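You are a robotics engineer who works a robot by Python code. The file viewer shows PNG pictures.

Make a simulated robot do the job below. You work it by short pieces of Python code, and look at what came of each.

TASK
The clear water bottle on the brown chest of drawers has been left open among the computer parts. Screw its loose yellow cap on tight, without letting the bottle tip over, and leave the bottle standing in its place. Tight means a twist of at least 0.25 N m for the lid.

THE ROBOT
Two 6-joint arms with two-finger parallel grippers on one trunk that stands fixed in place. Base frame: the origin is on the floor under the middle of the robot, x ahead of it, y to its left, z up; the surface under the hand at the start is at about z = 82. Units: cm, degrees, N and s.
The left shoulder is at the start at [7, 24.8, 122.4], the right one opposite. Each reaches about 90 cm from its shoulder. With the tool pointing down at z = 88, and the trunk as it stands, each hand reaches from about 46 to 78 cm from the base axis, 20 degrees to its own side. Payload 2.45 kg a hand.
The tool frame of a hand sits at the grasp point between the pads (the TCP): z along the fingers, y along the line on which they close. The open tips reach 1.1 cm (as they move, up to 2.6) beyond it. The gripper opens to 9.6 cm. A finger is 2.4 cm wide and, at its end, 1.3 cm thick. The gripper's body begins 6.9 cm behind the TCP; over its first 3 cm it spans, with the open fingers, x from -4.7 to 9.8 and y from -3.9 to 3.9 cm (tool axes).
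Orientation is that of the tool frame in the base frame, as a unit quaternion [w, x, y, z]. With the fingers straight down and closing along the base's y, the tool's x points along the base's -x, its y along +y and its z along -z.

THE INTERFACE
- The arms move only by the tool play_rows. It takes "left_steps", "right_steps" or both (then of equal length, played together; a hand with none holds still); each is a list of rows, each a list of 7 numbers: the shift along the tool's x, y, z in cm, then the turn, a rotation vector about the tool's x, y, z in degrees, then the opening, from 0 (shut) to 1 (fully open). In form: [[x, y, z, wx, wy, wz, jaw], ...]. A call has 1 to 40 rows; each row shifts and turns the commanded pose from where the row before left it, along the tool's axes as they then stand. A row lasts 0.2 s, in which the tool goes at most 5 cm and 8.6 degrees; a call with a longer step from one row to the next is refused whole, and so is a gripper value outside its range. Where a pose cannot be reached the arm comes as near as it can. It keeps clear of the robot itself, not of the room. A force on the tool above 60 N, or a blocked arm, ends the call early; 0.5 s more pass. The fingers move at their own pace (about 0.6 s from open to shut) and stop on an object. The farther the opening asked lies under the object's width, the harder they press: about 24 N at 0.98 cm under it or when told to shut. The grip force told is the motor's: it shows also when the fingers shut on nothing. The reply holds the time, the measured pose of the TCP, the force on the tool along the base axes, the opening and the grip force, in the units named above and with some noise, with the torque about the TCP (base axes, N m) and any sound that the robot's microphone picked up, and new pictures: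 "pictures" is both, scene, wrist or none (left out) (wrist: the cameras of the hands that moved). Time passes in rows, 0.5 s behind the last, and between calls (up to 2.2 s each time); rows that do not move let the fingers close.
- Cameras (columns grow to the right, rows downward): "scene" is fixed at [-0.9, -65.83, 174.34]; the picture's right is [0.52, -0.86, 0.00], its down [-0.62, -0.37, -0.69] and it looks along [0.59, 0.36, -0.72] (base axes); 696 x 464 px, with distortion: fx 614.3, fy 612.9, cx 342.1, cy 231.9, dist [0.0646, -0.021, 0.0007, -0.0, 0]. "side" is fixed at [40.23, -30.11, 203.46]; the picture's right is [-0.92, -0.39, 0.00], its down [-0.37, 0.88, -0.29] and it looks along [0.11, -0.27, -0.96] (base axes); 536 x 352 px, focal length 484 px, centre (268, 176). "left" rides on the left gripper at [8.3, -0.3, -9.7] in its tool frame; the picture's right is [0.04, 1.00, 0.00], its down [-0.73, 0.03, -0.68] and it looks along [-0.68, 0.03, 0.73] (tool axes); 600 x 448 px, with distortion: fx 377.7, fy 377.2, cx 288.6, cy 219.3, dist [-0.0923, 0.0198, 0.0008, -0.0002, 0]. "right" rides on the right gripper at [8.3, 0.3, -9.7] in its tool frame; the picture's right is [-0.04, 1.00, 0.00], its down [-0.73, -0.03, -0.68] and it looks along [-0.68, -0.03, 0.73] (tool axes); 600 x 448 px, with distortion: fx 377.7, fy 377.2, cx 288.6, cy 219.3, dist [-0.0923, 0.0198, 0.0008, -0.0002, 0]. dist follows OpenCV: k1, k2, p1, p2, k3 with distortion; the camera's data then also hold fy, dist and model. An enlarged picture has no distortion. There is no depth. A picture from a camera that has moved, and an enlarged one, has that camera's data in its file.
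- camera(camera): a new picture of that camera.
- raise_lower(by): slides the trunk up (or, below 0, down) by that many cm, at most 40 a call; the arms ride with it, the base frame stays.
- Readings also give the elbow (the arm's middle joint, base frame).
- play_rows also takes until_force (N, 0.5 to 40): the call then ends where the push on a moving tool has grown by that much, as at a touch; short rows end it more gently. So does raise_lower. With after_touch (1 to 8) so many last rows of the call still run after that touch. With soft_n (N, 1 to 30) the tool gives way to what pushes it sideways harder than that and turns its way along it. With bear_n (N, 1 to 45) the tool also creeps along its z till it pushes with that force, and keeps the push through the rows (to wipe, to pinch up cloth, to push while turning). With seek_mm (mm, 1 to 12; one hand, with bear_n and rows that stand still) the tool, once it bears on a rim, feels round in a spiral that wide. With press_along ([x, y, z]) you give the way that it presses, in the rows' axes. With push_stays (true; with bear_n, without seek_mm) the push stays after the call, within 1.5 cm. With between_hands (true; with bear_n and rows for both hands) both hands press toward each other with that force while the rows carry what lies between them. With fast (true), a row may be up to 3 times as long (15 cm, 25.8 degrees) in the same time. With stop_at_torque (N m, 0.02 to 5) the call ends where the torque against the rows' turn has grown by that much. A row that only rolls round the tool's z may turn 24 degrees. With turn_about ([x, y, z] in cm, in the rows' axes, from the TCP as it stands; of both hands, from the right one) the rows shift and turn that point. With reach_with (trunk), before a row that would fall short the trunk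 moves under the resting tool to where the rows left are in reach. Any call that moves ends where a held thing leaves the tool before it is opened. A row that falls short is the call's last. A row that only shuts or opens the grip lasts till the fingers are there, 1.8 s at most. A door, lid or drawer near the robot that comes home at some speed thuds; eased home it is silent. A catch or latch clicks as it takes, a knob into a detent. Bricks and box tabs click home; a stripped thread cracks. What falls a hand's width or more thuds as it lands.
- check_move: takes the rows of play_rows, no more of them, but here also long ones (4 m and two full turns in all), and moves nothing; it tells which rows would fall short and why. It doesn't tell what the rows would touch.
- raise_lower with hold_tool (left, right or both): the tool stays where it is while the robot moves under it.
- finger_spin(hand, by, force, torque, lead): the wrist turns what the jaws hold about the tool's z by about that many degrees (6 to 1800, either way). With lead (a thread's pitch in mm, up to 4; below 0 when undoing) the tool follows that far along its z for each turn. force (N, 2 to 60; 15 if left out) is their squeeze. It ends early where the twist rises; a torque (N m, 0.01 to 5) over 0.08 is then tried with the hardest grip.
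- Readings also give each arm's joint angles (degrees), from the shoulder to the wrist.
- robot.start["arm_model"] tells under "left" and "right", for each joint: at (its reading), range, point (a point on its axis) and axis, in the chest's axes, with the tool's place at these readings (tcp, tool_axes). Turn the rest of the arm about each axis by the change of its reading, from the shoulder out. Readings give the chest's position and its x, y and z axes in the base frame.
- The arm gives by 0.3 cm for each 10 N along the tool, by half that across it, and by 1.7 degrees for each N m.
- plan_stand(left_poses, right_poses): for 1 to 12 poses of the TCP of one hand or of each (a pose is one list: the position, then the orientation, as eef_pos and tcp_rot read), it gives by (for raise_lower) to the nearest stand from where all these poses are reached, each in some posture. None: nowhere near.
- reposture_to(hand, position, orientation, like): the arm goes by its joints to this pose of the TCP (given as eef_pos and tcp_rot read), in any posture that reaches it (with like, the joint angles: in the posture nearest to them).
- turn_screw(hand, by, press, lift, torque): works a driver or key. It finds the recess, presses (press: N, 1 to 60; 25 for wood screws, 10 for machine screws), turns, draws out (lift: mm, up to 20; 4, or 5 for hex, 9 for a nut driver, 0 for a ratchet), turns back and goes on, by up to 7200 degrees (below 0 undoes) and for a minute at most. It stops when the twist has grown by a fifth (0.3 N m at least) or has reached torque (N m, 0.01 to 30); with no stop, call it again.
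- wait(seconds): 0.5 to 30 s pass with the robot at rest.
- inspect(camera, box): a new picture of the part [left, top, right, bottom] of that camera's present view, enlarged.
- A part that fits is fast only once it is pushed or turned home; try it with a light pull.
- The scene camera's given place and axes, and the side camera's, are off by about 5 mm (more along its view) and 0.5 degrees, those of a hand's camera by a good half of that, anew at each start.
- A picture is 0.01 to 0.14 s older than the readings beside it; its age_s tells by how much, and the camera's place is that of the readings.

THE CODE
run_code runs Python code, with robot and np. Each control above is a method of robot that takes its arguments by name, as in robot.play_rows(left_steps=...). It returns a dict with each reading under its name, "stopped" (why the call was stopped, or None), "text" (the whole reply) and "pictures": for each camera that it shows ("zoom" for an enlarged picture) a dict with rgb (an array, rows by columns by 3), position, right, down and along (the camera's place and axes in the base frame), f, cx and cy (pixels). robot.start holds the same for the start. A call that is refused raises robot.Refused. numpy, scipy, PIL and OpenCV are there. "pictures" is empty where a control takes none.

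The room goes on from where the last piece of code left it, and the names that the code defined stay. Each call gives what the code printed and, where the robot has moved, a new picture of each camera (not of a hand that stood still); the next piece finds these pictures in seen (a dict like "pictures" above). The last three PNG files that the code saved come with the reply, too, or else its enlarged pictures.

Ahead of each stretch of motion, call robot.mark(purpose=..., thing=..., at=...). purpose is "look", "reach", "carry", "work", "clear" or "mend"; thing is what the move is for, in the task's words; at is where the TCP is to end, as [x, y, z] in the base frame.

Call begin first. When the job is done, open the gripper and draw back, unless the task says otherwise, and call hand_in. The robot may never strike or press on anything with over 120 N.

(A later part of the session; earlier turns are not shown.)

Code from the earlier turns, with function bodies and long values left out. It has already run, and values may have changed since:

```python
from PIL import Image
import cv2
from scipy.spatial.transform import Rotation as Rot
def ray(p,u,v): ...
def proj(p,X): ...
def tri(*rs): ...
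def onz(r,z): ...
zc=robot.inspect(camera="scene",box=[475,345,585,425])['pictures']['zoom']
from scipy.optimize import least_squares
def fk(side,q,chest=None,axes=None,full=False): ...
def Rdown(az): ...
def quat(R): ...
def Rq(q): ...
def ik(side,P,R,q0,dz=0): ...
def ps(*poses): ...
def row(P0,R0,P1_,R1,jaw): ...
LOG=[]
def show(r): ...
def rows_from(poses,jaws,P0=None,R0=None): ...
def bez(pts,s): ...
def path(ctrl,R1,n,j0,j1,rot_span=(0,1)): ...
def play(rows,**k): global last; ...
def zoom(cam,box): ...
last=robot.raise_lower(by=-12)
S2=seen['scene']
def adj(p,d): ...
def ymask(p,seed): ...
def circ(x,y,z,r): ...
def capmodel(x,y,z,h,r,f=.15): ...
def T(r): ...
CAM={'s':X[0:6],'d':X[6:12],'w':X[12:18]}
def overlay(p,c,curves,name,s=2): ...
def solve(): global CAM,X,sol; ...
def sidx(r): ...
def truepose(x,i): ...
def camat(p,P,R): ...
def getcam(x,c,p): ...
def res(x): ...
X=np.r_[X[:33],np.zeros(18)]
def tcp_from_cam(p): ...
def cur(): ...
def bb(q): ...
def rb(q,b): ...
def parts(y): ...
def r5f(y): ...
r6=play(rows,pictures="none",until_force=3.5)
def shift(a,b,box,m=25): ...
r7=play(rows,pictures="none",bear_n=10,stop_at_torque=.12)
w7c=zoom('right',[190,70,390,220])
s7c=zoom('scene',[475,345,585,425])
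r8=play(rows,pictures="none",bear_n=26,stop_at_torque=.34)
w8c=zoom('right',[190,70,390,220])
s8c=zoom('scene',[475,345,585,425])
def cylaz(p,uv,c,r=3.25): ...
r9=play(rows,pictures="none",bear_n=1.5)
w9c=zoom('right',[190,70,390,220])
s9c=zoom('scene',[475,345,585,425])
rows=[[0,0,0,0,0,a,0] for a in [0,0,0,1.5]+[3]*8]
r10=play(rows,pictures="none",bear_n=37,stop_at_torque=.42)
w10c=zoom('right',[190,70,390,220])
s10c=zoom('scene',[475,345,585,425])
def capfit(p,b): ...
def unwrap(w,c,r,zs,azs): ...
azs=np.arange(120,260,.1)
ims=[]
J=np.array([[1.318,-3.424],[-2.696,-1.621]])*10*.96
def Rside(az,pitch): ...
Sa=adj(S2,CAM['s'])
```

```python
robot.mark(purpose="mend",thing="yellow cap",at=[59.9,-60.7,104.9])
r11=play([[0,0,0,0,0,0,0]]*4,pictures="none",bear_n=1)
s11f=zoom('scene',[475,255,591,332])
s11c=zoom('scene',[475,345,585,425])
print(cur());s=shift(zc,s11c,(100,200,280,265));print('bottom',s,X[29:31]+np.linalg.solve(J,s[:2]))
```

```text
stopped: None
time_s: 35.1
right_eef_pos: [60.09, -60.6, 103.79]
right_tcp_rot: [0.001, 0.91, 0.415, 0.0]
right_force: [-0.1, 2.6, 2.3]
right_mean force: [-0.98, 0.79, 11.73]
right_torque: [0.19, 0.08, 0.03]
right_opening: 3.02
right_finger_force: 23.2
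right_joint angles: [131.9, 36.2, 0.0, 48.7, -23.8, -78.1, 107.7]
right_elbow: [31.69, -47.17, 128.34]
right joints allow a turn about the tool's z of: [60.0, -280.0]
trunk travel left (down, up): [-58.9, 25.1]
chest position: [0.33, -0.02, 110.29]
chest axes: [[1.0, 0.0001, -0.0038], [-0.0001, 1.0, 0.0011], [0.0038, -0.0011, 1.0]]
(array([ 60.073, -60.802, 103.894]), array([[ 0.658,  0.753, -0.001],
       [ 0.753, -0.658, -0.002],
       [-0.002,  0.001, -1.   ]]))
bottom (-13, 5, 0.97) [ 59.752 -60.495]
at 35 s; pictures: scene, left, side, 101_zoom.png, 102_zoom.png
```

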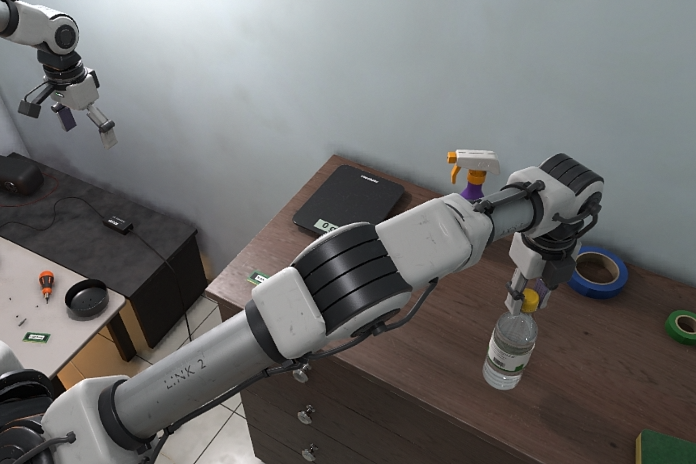

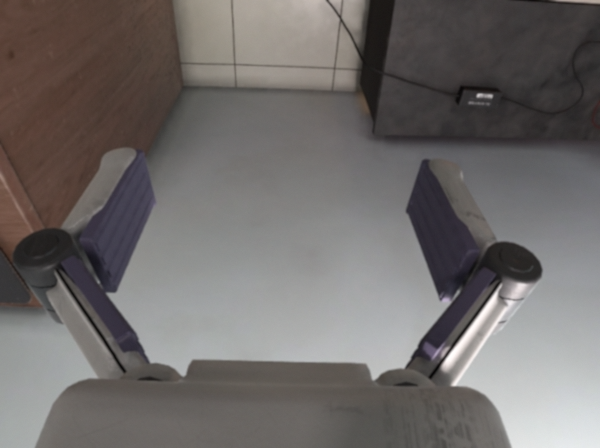

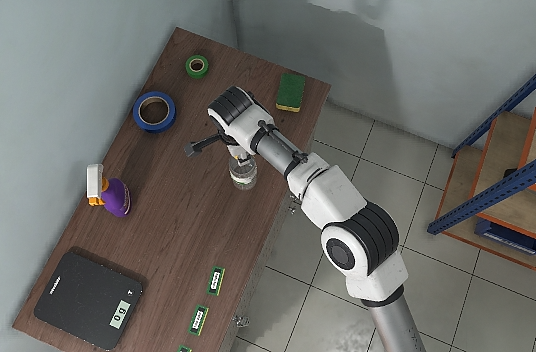

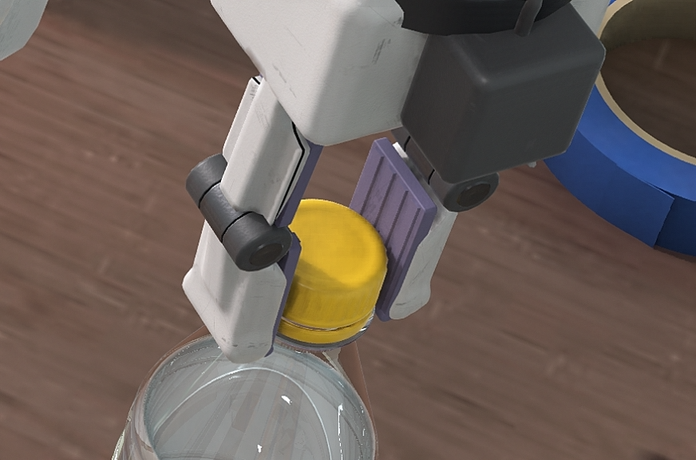

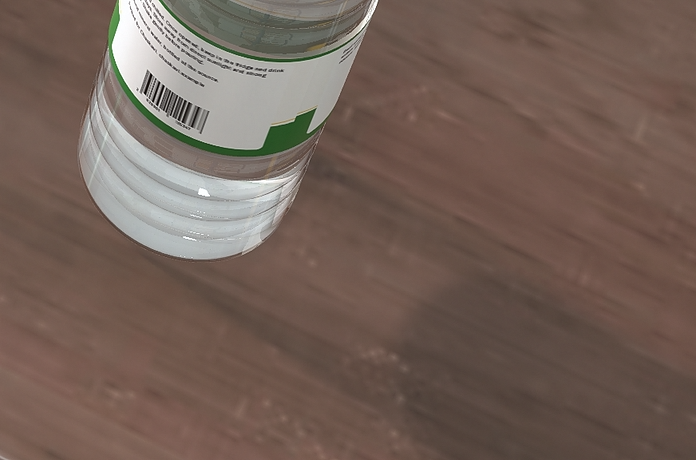

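```python
P0,R0=cur();d=np.array([-.3,.25,0])
poses=[(P0+d+[0,0,z],R0) for z in (0.03,0.03,0.03,.55,1.1,1.1,1.1)]
rows=rows_from(poses,[0,.44,.44,.44,.44,.44,0],P0,R0)
rows=np.round(rows,4).tolist()
robot.mark(purpose="mend",thing="yellow cap",at=[59.77,-60.53,104.95])
r12=play(rows,pictures="none")
w12c=zoom('right',[190,70,390,220])
s12f=zoom('scene',[475,255,591,332])
s12c=zoom('scene',[475,345,585,425])
print(cur());s=shift(zc,s12c,(100,200,280,265));print('bottom',s,X[29:31]+np.linalg.solve(J,s[:2]))
```

```text
stopped: None
time_s: 37.2
right_eef_pos: [59.69, -60.54, 104.7]
right_tcp_rot: [0.001, 0.91, 0.415, 0.0]
right_force: [0.9, -0.4, -0.1]
right_mean force: [-0.2, -0.16, -0.29]
right_torque: [0.04, -0.01, 0.0]
right_opening: 3.08
right_finger_force: 24.3
right_joint angles: [133.7, 36.3, 0.0, 50.0, -24.7, -78.5, 108.3]
right_elbow: [30.75, -46.88, 129.32]
right joints allow a turn about the tool's z of: [60.0, -280.0]
trunk travel left (down, up): [-58.9, 25.1]
chest position: [0.38, -0.07, 110.31]
chest axes: [[1.0, 0.0, -0.0044], [0.0, 1.0, 0.0016], [0.0044, -0.0016, 1.0]]
(array([ 59.726, -60.524, 104.816]), array([[ 0.657,  0.754,  0.   ],
       [ 0.754, -0.657, -0.002],
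       [-0.002,  0.002, -1.   ]]))
bottom (-16, 5, 0.97) [ 59.707 -60.421]
at 37 s; pictures: scene, right, side, 107_zoom.png, 108_zoom.png, 109_zoom.png
```

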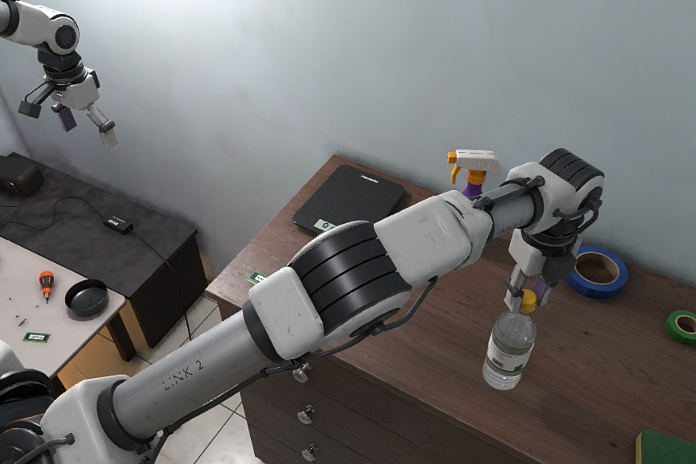

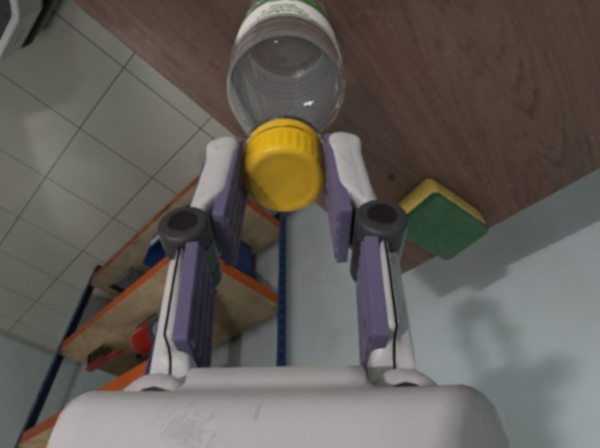

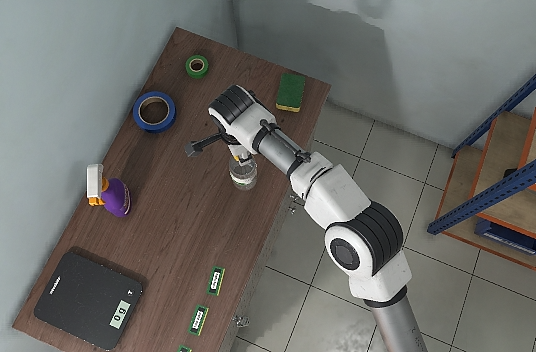

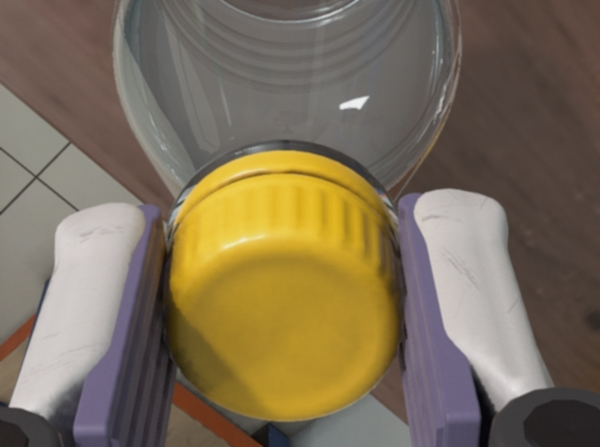

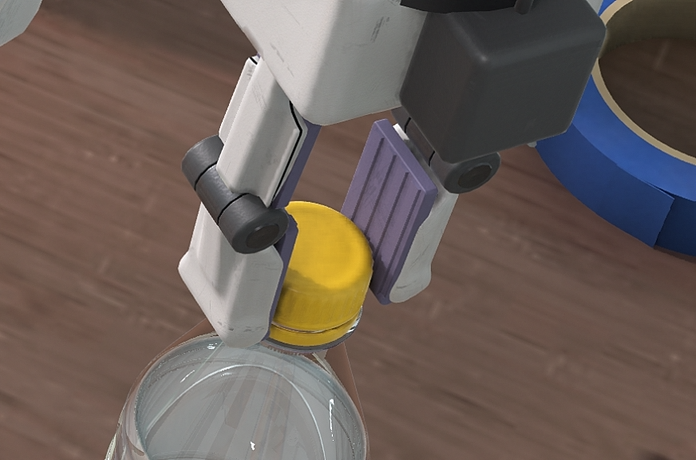

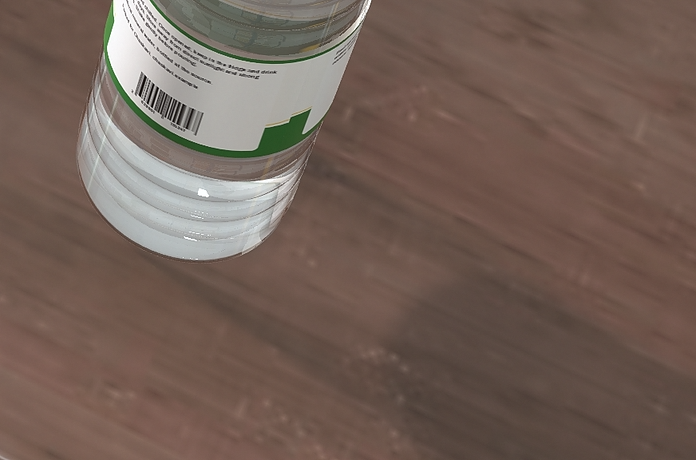

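```python
def path2(P0,R0,ctrl,R1,n,rot_span=(0,1)):
    pts=[P0]+list(ctrl)
    ss=np.linspace(0,1,400);C=np.array([bez(pts,s) for s in ss]);L=np.r_[0,np.cumsum(np.linalg.norm(np.diff(C,axis=0),axis=1))]
    rv=Rot.from_matrix(R0.T@R1).as_rotvec();poses=[]
    for i in range(1,n+1):
        e=.5-.5*np.cos(np.pi*i/n);s=np.interp(e*L[-1],L,ss)
        u=np.clip((i/n-rot_span[0])/(rot_span[1]-rot_span[0]),0,1);er=.5-.5*np.cos(np.pi*u)
        poses.append((bez(pts,s),R0@Rot.from_rotvec(rv*er).as_matrix()))
    return poses
PL0=np.mean([r['left_eef_pos'] for r in (r9,r11,r12)],0);RL0=Rot.from_matrix([Rq(r['left_tcp_rot']) for r in (r9,r11,r12)]).mean().as_matrix()
RLg=Rside(-90,0)@Rot.from_euler('z',180,degrees=True).as_matrix();print(RLg,PL0)
P0,R0=cur();Phome,Rhome=P0.copy(),R0.copy()
n=25
pr=path2(P0,R0,[P0+[0,0,4],P0+[0,0,6],[60.5,-50,109.5],[63.5,-13,109]],Rdown(95),n,(.2,1))
pl=path2(PL0,RL0,[[61,18,97],[63.5,6,95.2],[63.5,-5,95.2]],RLg,n)
q=last['right_joint angles'];ql=last['left_joint angles']
for (p,R),(p2,R2) in zip(pr,pl):
    q,e=ik('right',p,R,q,-12);ql,e2=ik('left',p2,R2,ql,-12);print(p.round(1),q.round(0),round(e,2),'|',p2.round(1),ql.round(0),round(e2,2))
rr=rows_from(pr,[0]*n,P0,R0);rl=rows_from(pl,[1]*n,PL0,RL0)
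print(robot.check_move(right_steps=rr,left_steps=rl)['text'])
print(robot.check_move(right_steps=rr+[[0,0,0,0,0,0,0],[0,0,0,0,0,60,0]],left_steps=rl+[[0,0,8,0,0,0,1],[0,0,0,0,0,0,.6]])['text'])
```

```text
[[ 0. -1.  0.]
 [ 0. -0. -1.]
 [ 1.  0.  0.]] [ 56.397  24.593 102.913]
[ 59.7 -60.5 105. ] [132.  36.   0.  47. -24. -80. 107.] 0.0 | [ 56.5  24.5 102.8] [147.  -0.   0.  95.   1. -52.   0.] 0.0
[ 59.7 -60.5 105.6] [132.  36.   0.  47. -24. -80. 107.] 0.0 | [ 56.6  24.3 102.6] [146.  -0.   0.  94.   2. -53.   0.] 0.0
[ 59.7 -60.4 106.6] [132.  35.   0.  46. -23. -82. 107.] 0.0 | [ 56.9  23.8 102.3] [145.  -0.   0.  92.   3. -55.   1.] 0.0
[ 59.8 -60.  107.8] [133.  35.   0.  45. -23. -83. 107.] 0.0 | [ 57.3  23.2 101.8] [143.  -0.   0.  90.   5. -57.   1.] 0.0
[ 59.9 -58.6 108.8] [135.  34.   0.  47. -23. -83. 109.] 0.0 | [ 57.7  22.4 101.2] [141.   0.   0.  87.   8. -60.   2.] 0.0
[ 60.  -56.6 109.3] [137.  32.   0.  51. -23. -82. 111.] 0.0 | [ 58.3  21.4 100.6] [138.   0.   0.  84.  11. -63.   4.] 0.0
[ 60.2 -54.3 109.5] [138.  30.   0.  55. -23. -80. 113.] 0.0 | [58.8 20.2 99.9] [135.   0.   0.  81.  15. -67.   5.] 0.0
[ 60.4 -51.8 109.6] [140.  29.   0.  59. -22. -78. 114.] 0.0 | [59.4 18.8 99.3] [132.   0.   0.  77.  19. -71.   7.] 0.0
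[ 60.6 -49.  109.7] [141.  26.   0.  62. -21. -77. 115.] 0.0 | [60.  17.3 98.6] [129.   0.   0.  73.  23. -74.  10.] 0.0
[ 60.9 -46.1 109.7] [142.  23.   0.  66. -19. -75. 115.] 0.0 | [60.6 15.6 98. ] [126.   0.   0.  70.  28. -78.  13.] 0.0
[ 61.1 -43.  109.6] [143.  20.   0.  69. -17. -73. 114.] 0.0 | [61.1 13.8 97.4] [123.   0.   0.  67.  33. -80.  16.] 0.0
[ 61.3 -39.8 109.5] [143.  17.   0.  71. -14. -71. 113.] 0.0 | [61.6 11.9 96.9] [120.   0.   0.  65.  39. -83.  19.] 0.0
[ 61.6 -36.7 109.5] [143.  14.   0.  72. -12. -70. 111.] 0.0 | [62.  10.  96.5] [118.  -0.   0.  63.  45. -84.  23.] 0.0
[ 61.8 -33.5 109.4] [143.  10.   0.  74.  -9. -69. 109.] 0.0 | [62.4  8.  96.2] [115.  -1.   0.  62.  52. -85.  25.] 0.0
[ 62.1 -30.4 109.3] [143.   7.   0.  74.  -6. -69. 106.] 0.0 | [62.7  6.1 95.9] [114.  -2.   0.  62.  58. -86.  28.] 0.0
[ 62.3 -27.5 109.3] [143.   3.   0.  74.  -3. -69. 104.] 0.0 | [62.9  4.2 95.7] [112.  -2.   0.  63.  64. -86.  30.] 0.0
[ 62.6 -24.7 109.2] [142.  -0.   0.  74.   0. -69. 101.] 0.0 | [63.1  2.5 95.5] [111.  -4.   0.  64.  71. -86.  31.] 0.0
[ 62.8 -22.2 109.1] [142.  -3.   0.  73.   3. -69.  99.] 0.0 | [63.3  0.8 95.4] [110.  -5.   0.  66.  77. -86.  33.] 0.0
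[ 62.9 -19.8 109.1] [142.  -6.   0.  72.   5. -70.  96.] 0.0 | [63.4 -0.6 95.3] [109.  -6.   0.  67.  82. -86.  33.] 0.0
[ 63.1 -17.8 109.1] [141.  -8.   0.  71.   7. -70.  95.] 0.0 | [63.4 -1.9 95.2] [109.  -7.   0.  69.  87. -86.  34.] 0.0
[ 63.2 -16.1 109. ] [141. -10.   0.  70.   8. -71.  93.] 0.0 | [63.5 -3.  95.2] [109.  -8.   0.  70.  92. -86.  34.] 0.0
[ 63.4 -14.8 109. ] [140. -11.   0.  69.   9. -71.  92.] 0.0 | [63.5 -3.9 95.2] [108.  -9.   0.  71.  95. -86.  35.] 0.0
[ 63.4 -13.8 109. ] [140. -12.   0.  68.  10. -72.  91.] 0.0 | [63.5 -4.5 95.2] [108. -10.   0.  72.  98. -87.  35.] 0.0
[ 63.5 -13.2 109. ] [140. -13.   0.  67.  10. -72.  90.] 0.0 | [63.5 -4.9 95.2] [108. -10.   0.  72. 100. -87.  35.] 0.0
[ 63.5 -13.  109. ] [140. -13.   0.  67.  10. -72.  90.] 0.0 | [63.5 -5.  95.2] [108. -11.   0.  73. 100. -87.  35.] 0.0
every row is in reach
every row is in reach
at 37 s; pictures: scene, side
```

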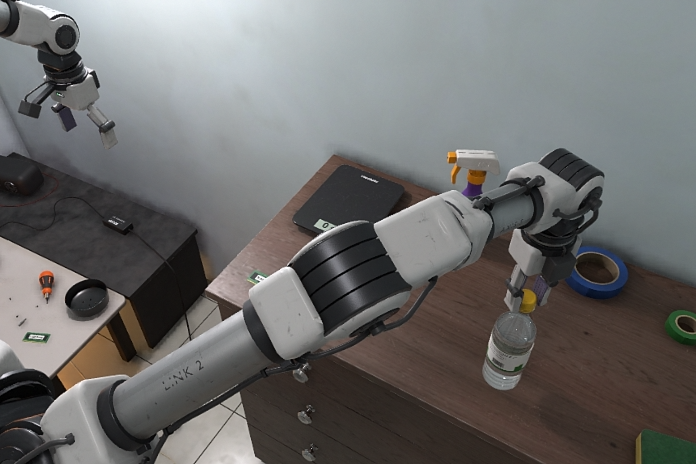

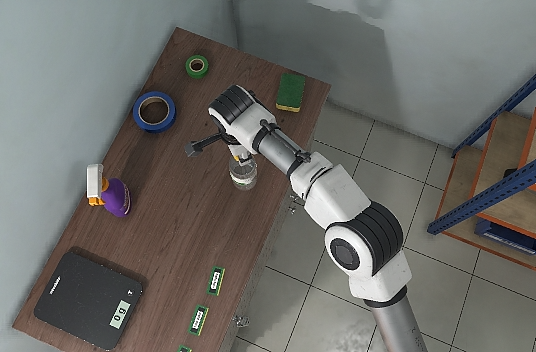

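```python
def play2(rr=None,rl=None,**k):
    global last
    a={}
    if rr is not None:a['right_steps']=rr
    if rl is not None:a['left_steps']=rl
    last=robot.play_rows(**a,**k);LOG.append(last);print('stopped:',last['stopped']);print(last['text']);return last
robot.mark(purpose="carry",thing="water bottle",at=[63.5,-13,109])
r13=play2(rr,rl,pictures="none")
s13=zoom('scene',[220,90,420,250])
```

```text
stopped: None
time_s: 43.4
left_eef_pos: [63.4, -4.74, 95.32]
left_tcp_rot: [-0.501, -0.498, 0.502, -0.499]
left_force: [0.8, 0.1, 0.2]
left_torque: [0.03, 0.0, 0.02]
left_opening: 9.58
left_finger_force: 0.0
left_joint angles: [109.1, -10.5, 0.0, 74.6, 100.0, -87.4, 33.9]
left_elbow: [43.02, 17.85, 119.71]
right_eef_pos: [63.6, -12.94, 108.71]
right_tcp_rot: [0.0, 0.678, 0.735, -0.002]
right_force: [-0.3, 0.1, -3.8]
right_torque: [0.0, -0.03, -0.03]
right_opening: 3.08
right_finger_force: 23.8
right_joint angles: [140.2, -13.3, 0.0, 67.9, 10.5, -71.8, 90.6]
right_elbow: [32.6, -16.64, 136.63]
left joints allow a turn about the tool's z of: [200.0, -130.0]
right joints allow a turn about the tool's z of: [80.0, -260.0]
trunk travel left (down, up): [-58.9, 25.1]
chest position: [0.67, 0.02, 110.41]
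chest axes: [[1.0, 0.0, -0.0052], [0.0, 1.0, 0.0002], [0.0052, -0.0002, 1.0]]
at 43 s; pictures: scene, right, left, side, 117_zoom.png
```

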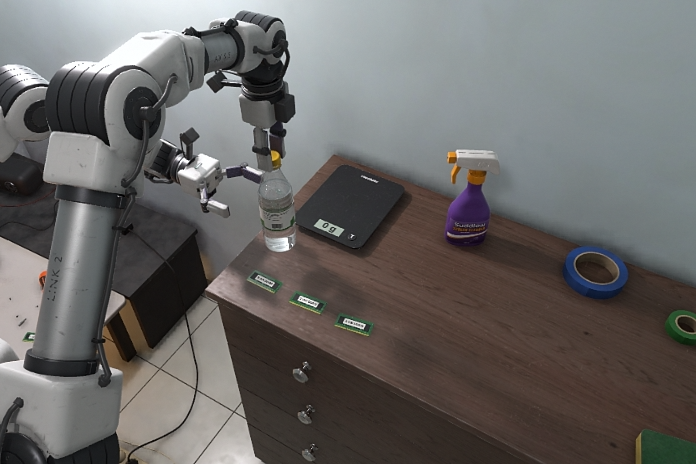

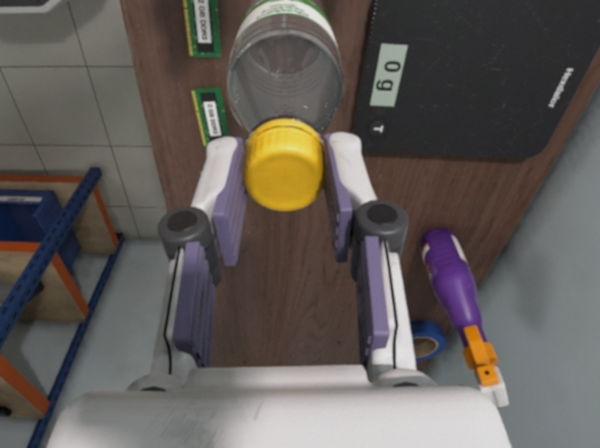

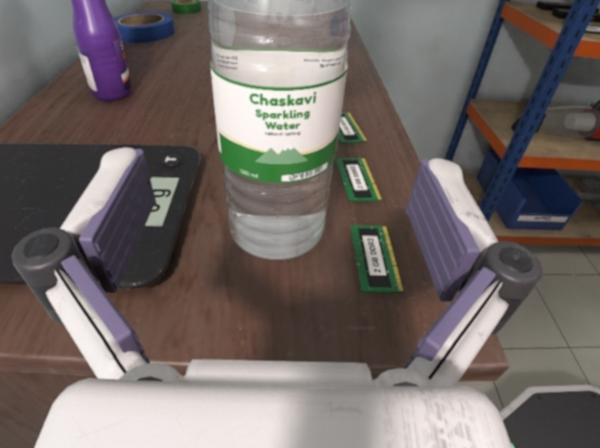

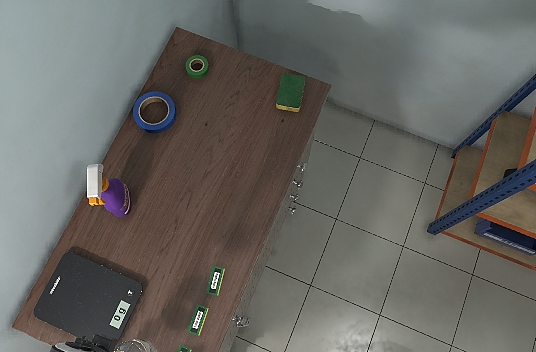

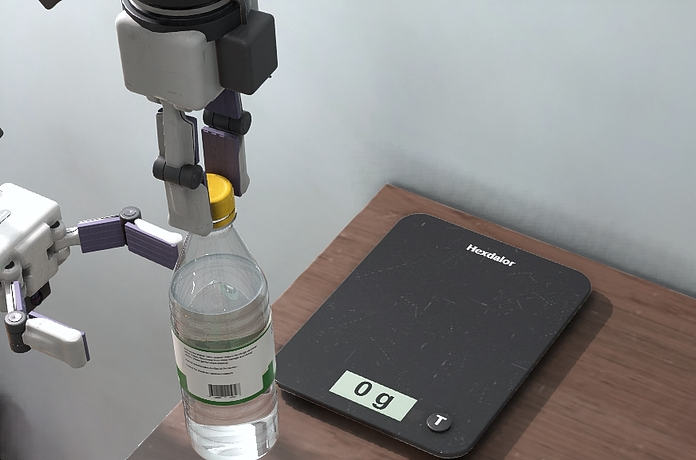

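```python
n=7;e=np.diff(.5-.5*np.cos(np.pi*np.arange(n+1)/n))
rl=[[0,float(-.12*a),float(8.1*a),0,0,0,j] for a,j in zip(e,[1,1,1,1,1,.93,.85])]+[[0,0,0,0,0,0,.75],[0,0,0,0,0,0,.5]]
robot.mark(purpose="reach",thing="water bottle",at=[63.55,-12.9,95.2])
r14=play2(None,rl,pictures="none")
w14c=zoom('right',[190,70,390,220])
s14=zoom('scene',[220,130,340,250])
s14c=zoom('scene',[250,140,300,175])
```

```text
stopped: None
time_s: 46.0
left_eef_pos: [63.39, -12.81, 95.29]
left_tcp_rot: [0.503, 0.498, -0.499, 0.499]
left_force: [2.0, 0.9, 0.2]
left_mean force: [1.71, -0.05, 0.06]
left_torque: [0.01, 0.09, 0.0]
left_opening: 6.07
left_finger_force: 23.7
left_joint angles: [107.4, -19.1, 0.0, 68.5, 107.9, -83.4, 37.7]
left_elbow: [41.79, 12.71, 118.21]
right_eef_pos: [63.71, -12.91, 108.67]
right_tcp_rot: [-0.002, 0.678, 0.735, -0.007]
right_force: [-1.4, -0.6, -3.4]
right_mean force: [-1.71, -0.53, -3.83]
right_torque: [-0.07, 0.24, 0.04]
right_opening: 3.08
right_finger_force: 24.1
right_joint angles: [140.1, -13.3, 0.0, 67.6, 10.3, -72.4, 90.7]
right_elbow: [32.88, -16.31, 136.06]
left joints allow a turn about the tool's z of: [210.0, -130.0]
trunk travel left (down, up): [-58.9, 25.1]
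chest position: [0.68, -0.01, 110.41]
chest axes: [[1.0, 0.0, -0.0052], [0.0, 1.0, 0.0004], [0.0052, -0.0004, 1.0]]
at 46 s; pictures: scene, left, side, 120_zoom.png, 121_zoom.png, 122_zoom.png
```

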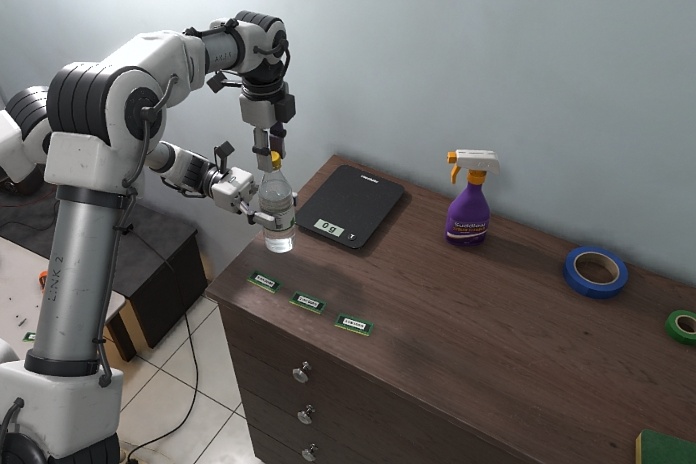

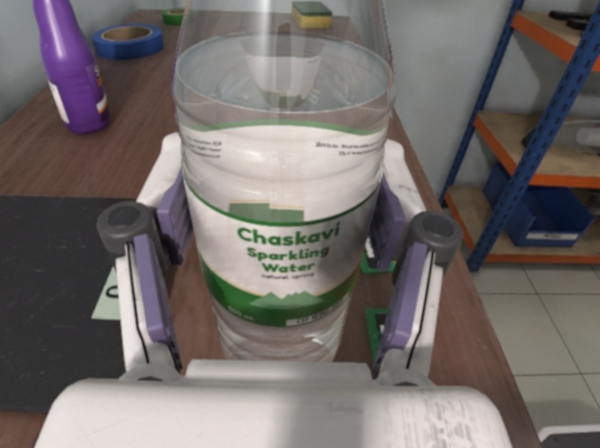

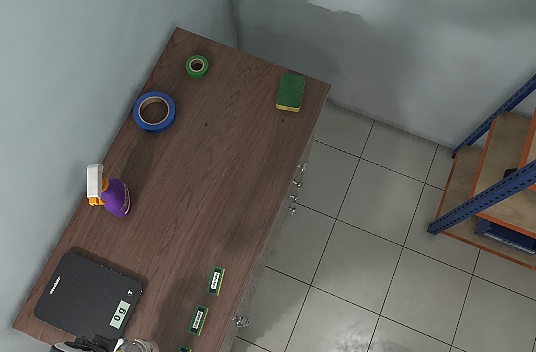

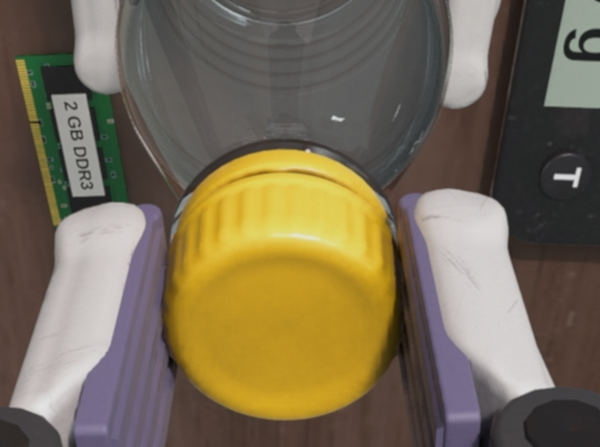

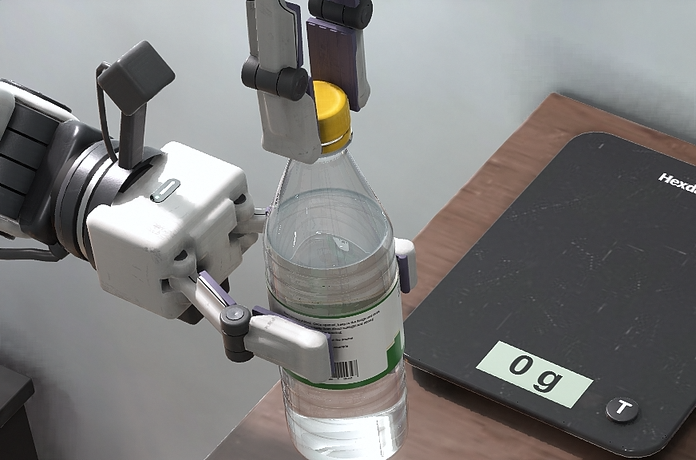

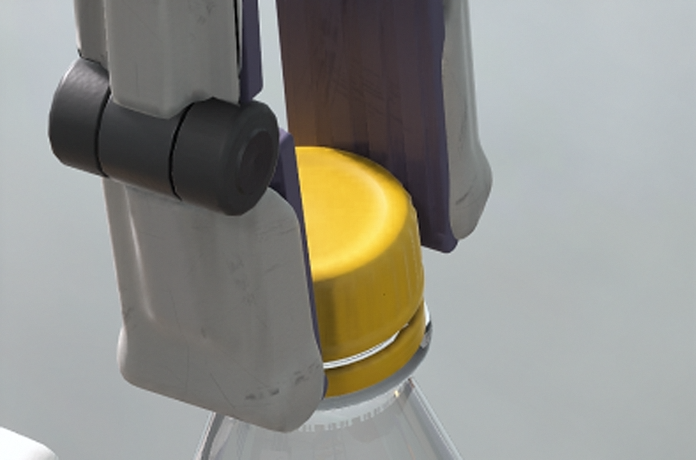

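```python
L14=seen['left']
robot.mark(purpose="work",thing="yellow cap",at=[63.65,-12.9,108.7])
r15=play2([[0,0,0.002,0,0,2.5,0]]*18,None,pictures="none",stop_at_torque=.38)
w15c=zoom('right',[190,70,390,220])
s15=zoom('scene',[220,130,340,250])
s15c=zoom('scene',[250,140,300,175])
L15=robot.camera(camera='left')['pictures']['left'];print('label',shift(L14,L15,(235,220,345,285)))
```

```text
stopped: stopped in row 3 (right hand): the torque grew by the amount asked; the commanded pose is now the measured one
time_s: 47.4
left_eef_pos: [63.4, -12.83, 95.34]
left_tcp_rot: [0.503, 0.498, -0.503, 0.497]
left_force: [0.4, -0.4, -0.2]
left_torque: [0.02, 0.01, 0.01]
left_opening: 6.04
left_finger_force: 23.2
left_joint angles: [107.3, -19.0, 0.0, 67.9, 107.1, -83.4, 38.2]
left_elbow: [41.95, 12.92, 117.92]
right_eef_pos: [63.7, -12.9, 108.71]
right_tcp_rot: [-0.001, 0.71, 0.704, -0.007]
right_force: [0.2, -0.1, -3.7]
right_torque: [-0.03, 0.04, 0.02]
right_opening: 3.08
right_finger_force: 23.6
right_joint angles: [140.1, -13.4, 0.0, 67.5, 10.2, -72.5, 96.0]
right_elbow: [32.88, -16.07, 136.54]
right joints allow a turn about the tool's z of: [70.0, -260.0]
trunk travel left (down, up): [-58.9, 25.1]
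chest position: [0.67, -0.01, 110.41]
chest axes: [[1.0, 0.0, -0.0052], [0.0, 1.0, 0.0004], [0.0052, -0.0004, 1.0]]
stopped in row 3 (right hand): the torque grew by the amount asked; the commanded pose is now the measured one
label (0, 1, 0.98)
at 47 s; pictures: scene, right, left, side, 125_zoom.png, 126_zoom.png, 127_zoom.png
```

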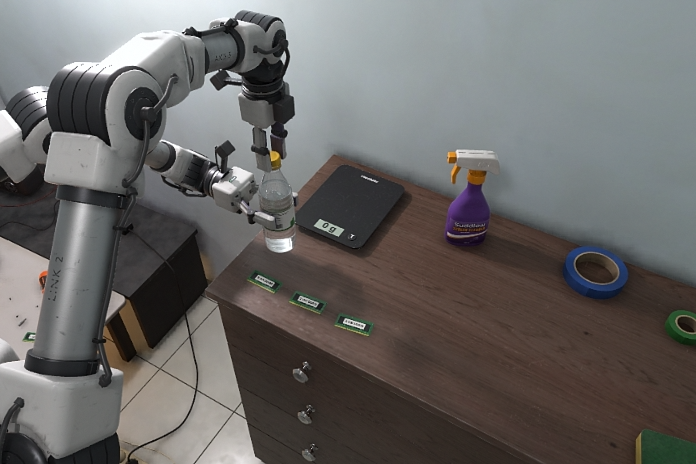

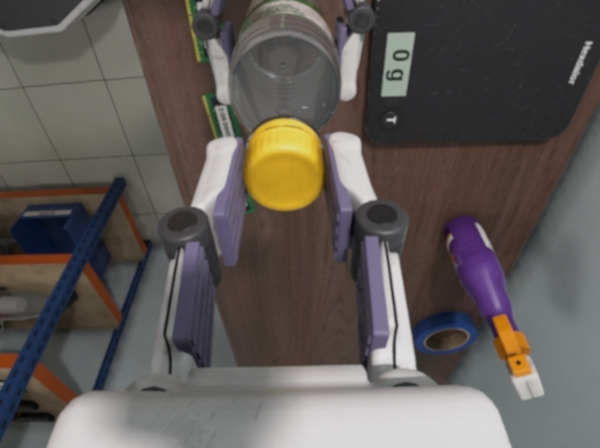

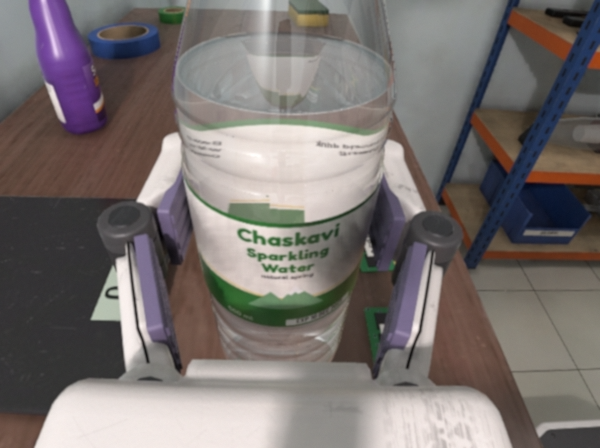

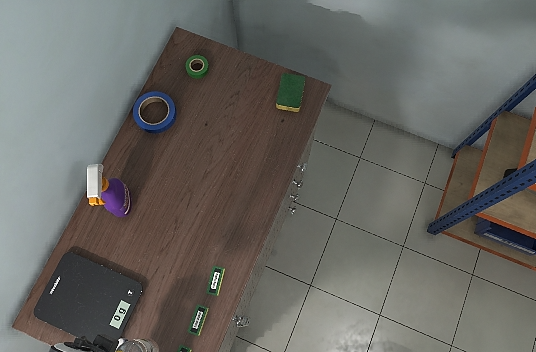

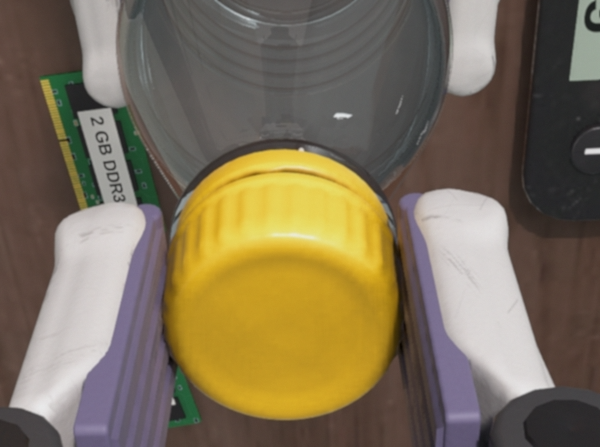

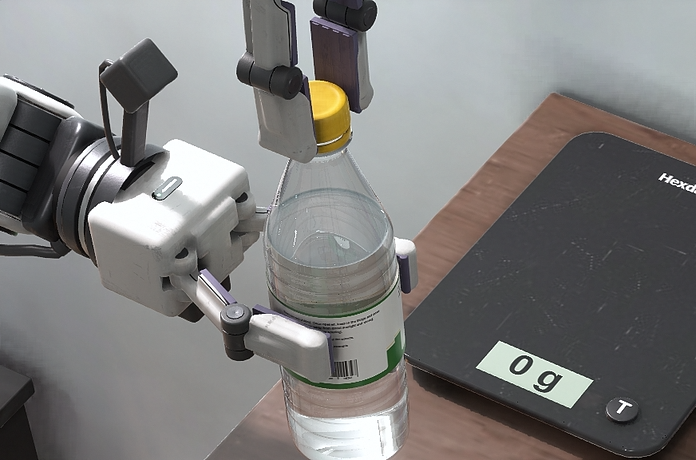

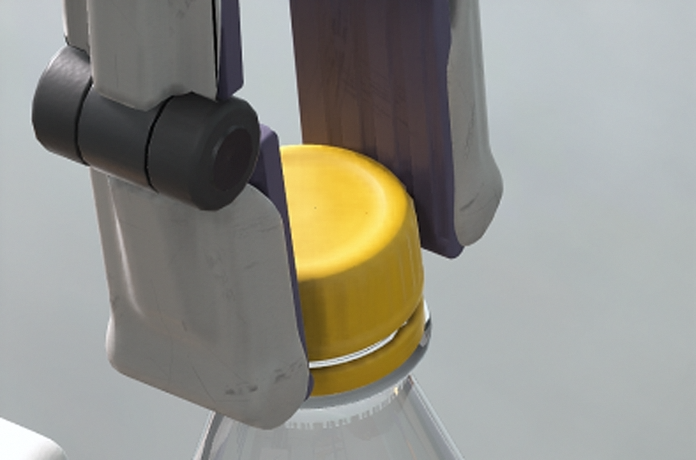

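```python
P0,R0=cur();PL0=np.array(last['left_eef_pos']);RL0=Rq(last['left_tcp_rot'])
n=21
pr=path2(P0,R0,[[63,-35,109],[60.1,-60.76,110.5],[60.1,-60.76,109],[60.1,-60.76,105.7]],Rdown(46),n,(.15,.9))
pl=path2(PL0,RL0,[PL0+[0,8,0],PL0+[-2,20,3]],RL0,n)
rr=[[0,0,0,0,0,0,0]]*2+rows_from(pr,[0]*n,P0,R0);rl=[[0,0,0,0,0,0,1]]*2+rows_from(pl,[1]*n,PL0,RL0)
print([p.round(1).tolist() for p,_ in pr])
c=robot.check_move(right_steps=rr,left_steps=rl)['text'];print(c)
if 'every row' in c:
    robot.mark(purpose="carry",thing="water bottle",at=[60.1,-60.76,104.8])
    r16=play2(rr,rl,pictures="none")
    s16f=zoom('scene',[475,255,591,332])
    s16c=zoom('scene',[475,345,585,425])
    print(cur());print('bottom',shift(zc,s16c,(100,200,280,265),35),'barcode',shift(zc,s16c,(150,65,230,135),35))
```

```text
[[63.7, -13.4, 108.7], [63.7, -14.2, 108.7], [63.6, -15.5, 108.8], [63.6, -17.4, 108.8], [63.5, -19.7, 108.8], [63.3, -22.4, 108.9], [63.1, -25.5, 109.0], [62.9, -28.8, 109.1], [62.7, -32.4, 109.2], [62.4, -36.0, 109.2], [62.1, -39.7, 109.3], [61.8, -43.4, 109.4], [61.5, -46.9, 109.4], [61.2, -50.3, 109.4], [60.9, -53.3, 109.3], [60.6, -56.0, 109.0], [60.4, -58.3, 108.6], [60.2, -60.0, 107.9], [60.1, -60.7, 106.8], [60.1, -60.8, 106.0], [60.1, -60.8, 105.7]]
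every row is in reach
stopped: None
time_s: 53.6
left_eef_pos: [61.59, 7.19, 98.46]
left_tcp_rot: [0.504, 0.497, -0.504, 0.495]
left_force: [0.2, 0.8, 0.1]
left_torque: [0.01, -0.01, 0.02]
left_opening: 9.63
left_finger_force: 0.0
left_joint angles: [115.1, 4.1, 0.0, 83.3, 85.3, -90.9, 31.7]
left_elbow: [42.38, 27.53, 123.27]
right_eef_pos: [60.16, -60.59, 105.7]
right_tcp_rot: [-0.001, 0.92, 0.393, 0.0]
right_force: [0.5, 0.0, -3.8]
right_torque: [-0.01, -0.04, 0.02]
right_opening: 3.08
right_finger_force: 24.3
right_joint angles: [132.8, 35.7, 0.0, 46.8, -23.6, -80.8, 109.9]
right_elbow: [31.4, -46.75, 128.95]
left joints allow a turn about the tool's z of: [200.0, -140.0]
right joints allow a turn about the tool's z of: [60.0, -280.0]
trunk travel left (down, up): [-58.9, 25.1]
chest position: [0.54, -0.25, 110.36]
chest axes: [[1.0, 0.0, -0.005], [0.0, 1.0, 0.0018], [0.005, -0.0018, 1.0]]
(array([ 60.181, -60.734, 105.746]), array([[ 0.693,  0.721, -0.002],
       [ 0.721, -0.693,  0.001],
       [-0.   , -0.002, -1.   ]]))
bottom (-1, -18, 0.97) barcode (-4, -23, 0.88)
at 54 s; pictures: scene, right, left, side, 133_zoom.png, 134_zoom.png
```

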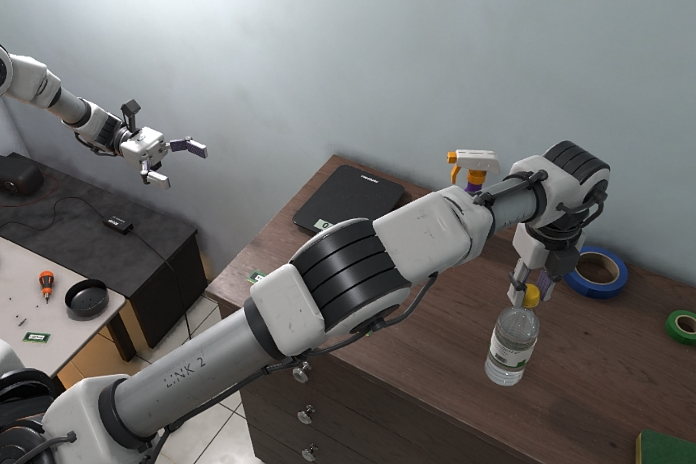

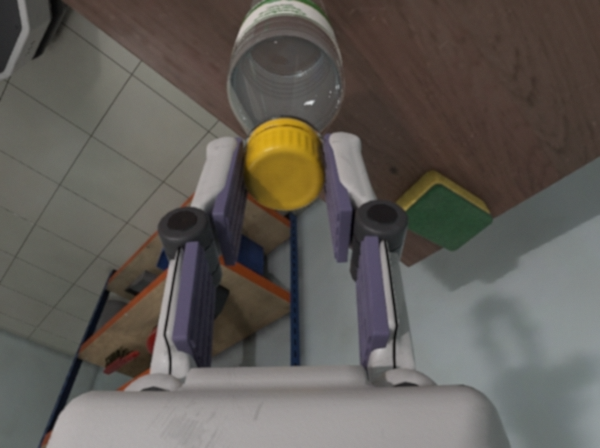

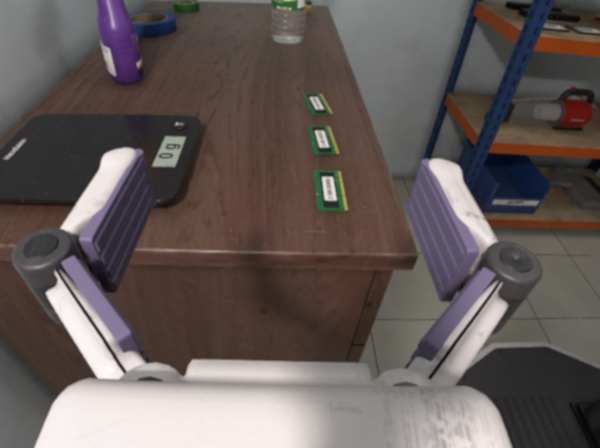

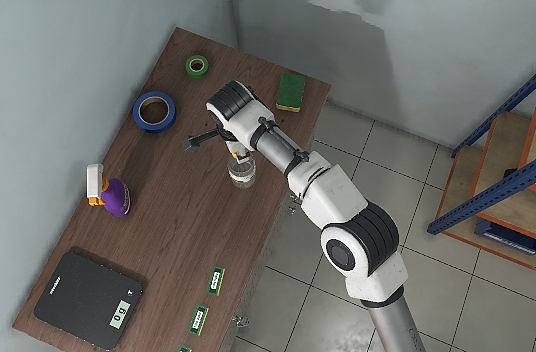

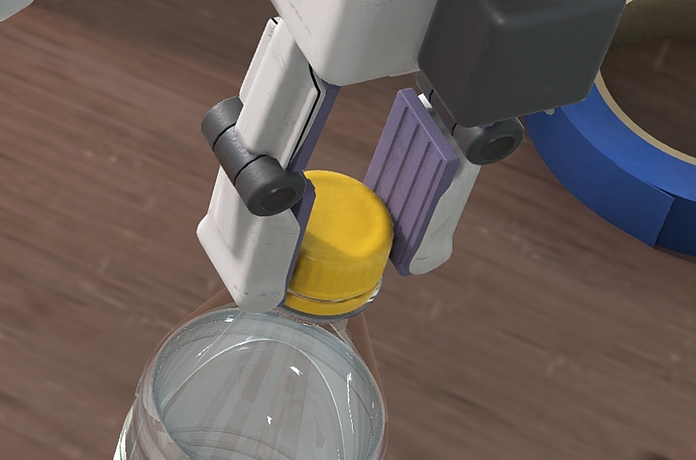

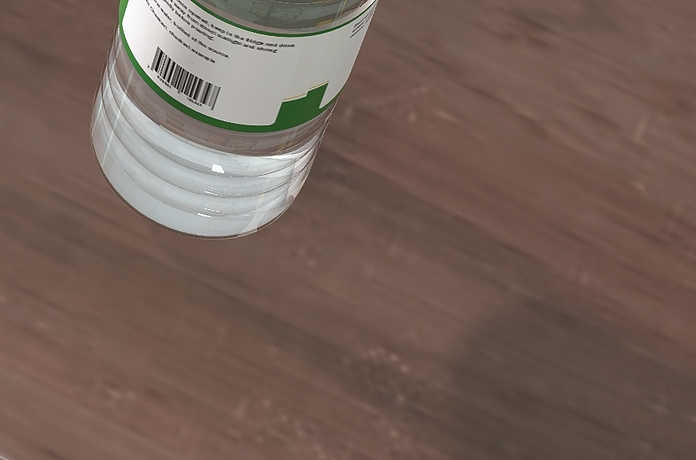

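```python
robot.mark(purpose="carry",thing="water bottle",at=[60.15,-60.75,104.8])
r17=play([[0,0,z,0,0,0,0] for z in [.3,.3]+[.15]*7],pictures="none",until_force=4)
s17c=zoom('scene',[475,345,585,425])
print(cur());print('bottom',shift(zc,s17c,(100,200,280,265),35),'barcode',shift(zc,s17c,(150,65,230,135),35))
```

```text
stopped: stopped in row 7 (right hand): the force on the tool changed by as much as was asked; the commanded pose now lies on the row's line, as far along as the tool got
time_s: 55.5
right_eef_pos: [60.02, -60.63, 104.75]
right_tcp_rot: [-0.001, 0.92, 0.393, 0.0]
right_force: [-0.1, 0.6, -1.9]
right_torque: [0.01, -0.02, 0.01]
right_opening: 3.08
right_finger_force: 23.9
right_joint angles: [132.8, 36.0, 0.0, 48.4, -23.9, -79.2, 110.3]
right_elbow: [31.16, -46.71, 128.58]
right joints allow a turn about the tool's z of: [60.0, -280.0]
trunk travel left (down, up): [-58.9, 25.1]
chest position: [0.51, -0.22, 110.36]
chest axes: [[1.0, 0.0, -0.0047], [0.0, 1.0, 0.0015], [0.0047, -0.0015, 1.0]]
stopped in row 7 (right hand): the force on the tool changed by as much as was asked; the commanded pose now lies on the row's line, as far along as the tool got
(array([ 60.056, -60.705, 104.817]), array([[ 0.692,  0.722, -0.002],
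       [ 0.722, -0.692,  0.002],
       [-0.   , -0.003, -1.   ]]))
bottom (-12, -2, 0.98) barcode (-15, -4, 0.83)
at 56 s; pictures: scene, right, side, 138_zoom.png
```

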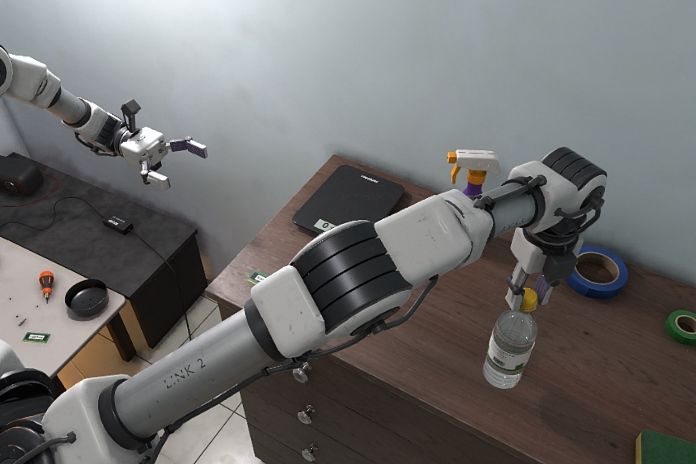

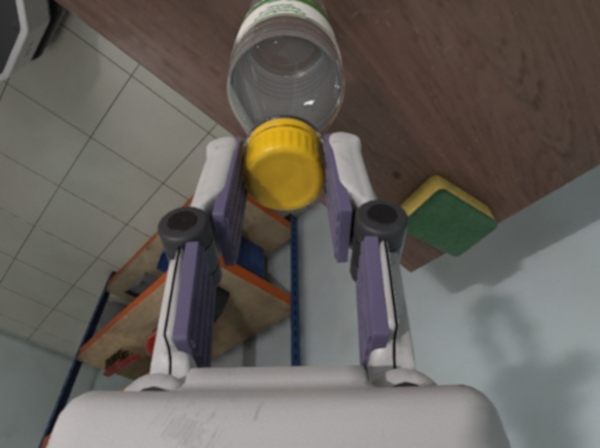

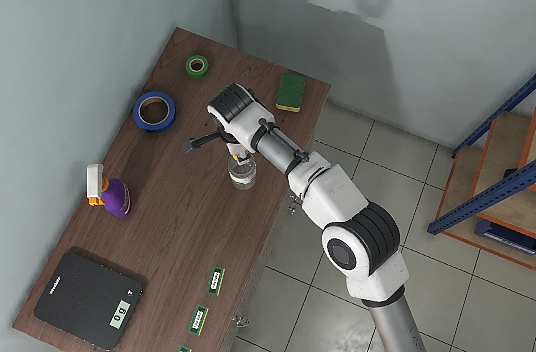

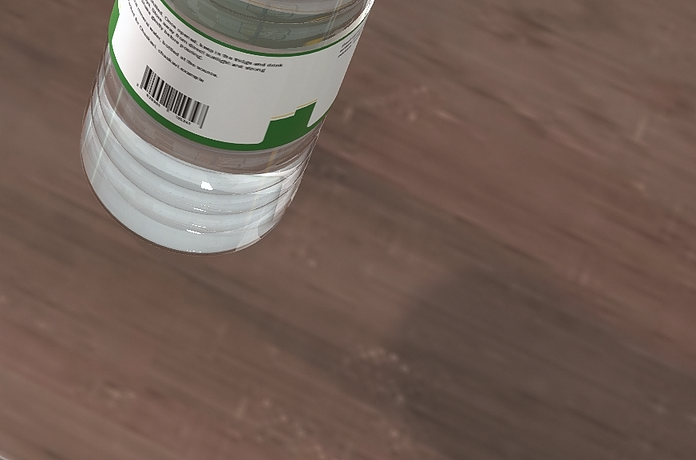

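```python
P0,R0=cur();n=9
pr=path2(P0,R0,[P0+[0,0,7],P0+[-1,1,11],[53,-52,117]],R0,n)
rr=[[0,0,0,0,0,0,.7]]+rows_from(pr,[.8,.9]+[1]*(n-2),P0,R0)
c=robot.check_move(right_steps=rr)['text'];print(c)
if 'every row' in c:
    robot.mark(purpose="clear",thing="water bottle",at=[53,-52,117])
    r18=play(rr,pictures="none")
    s18c=zoom('scene',[475,345,585,425])
    s18=zoom('scene',[460,280,600,430]);s18a=zoom('scene',[500,285,560,325]);d18=zoom('side',[210,125,300,200])
    s=shift(zc,s18c,(100,200,280,265),35);print('bottom',s,np.linalg.solve(J,s[:2]),'barcode',shift(zc,s18c,(150,65,230,135),35))
```

```text
every row is in reach
stopped: None
time_s: 58.9
right_eef_pos: [52.97, -52.08, 116.97]
right_tcp_rot: [-0.001, 0.92, 0.393, 0.0]
right_force: [0.5, 0.5, 0.9]
right_torque: [0.02, 0.01, -0.01]
right_opening: 9.59
right_finger_force: 0.1
right_joint angles: [157.7, 32.3, 0.0, 71.3, -29.8, -83.5, 123.8]
right_elbow: [21.69, -44.96, 138.72]
right joints allow a turn about the tool's z of: [40.0, -290.0]
trunk travel left (down, up): [-58.9, 25.1]
chest position: [0.42, -0.22, 110.43]
chest axes: [[1.0, 0.0, -0.0042], [0.0, 1.0, 0.0012], [0.0042, -0.0012, 1.0]]
bottom (-12, -2, 0.98) [-0.115  0.321] barcode (-16, -4, 0.89)
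at 59 s; pictures: scene, right, side, 145_zoom.png, 146_zoom.png, 147_zoom.png
```

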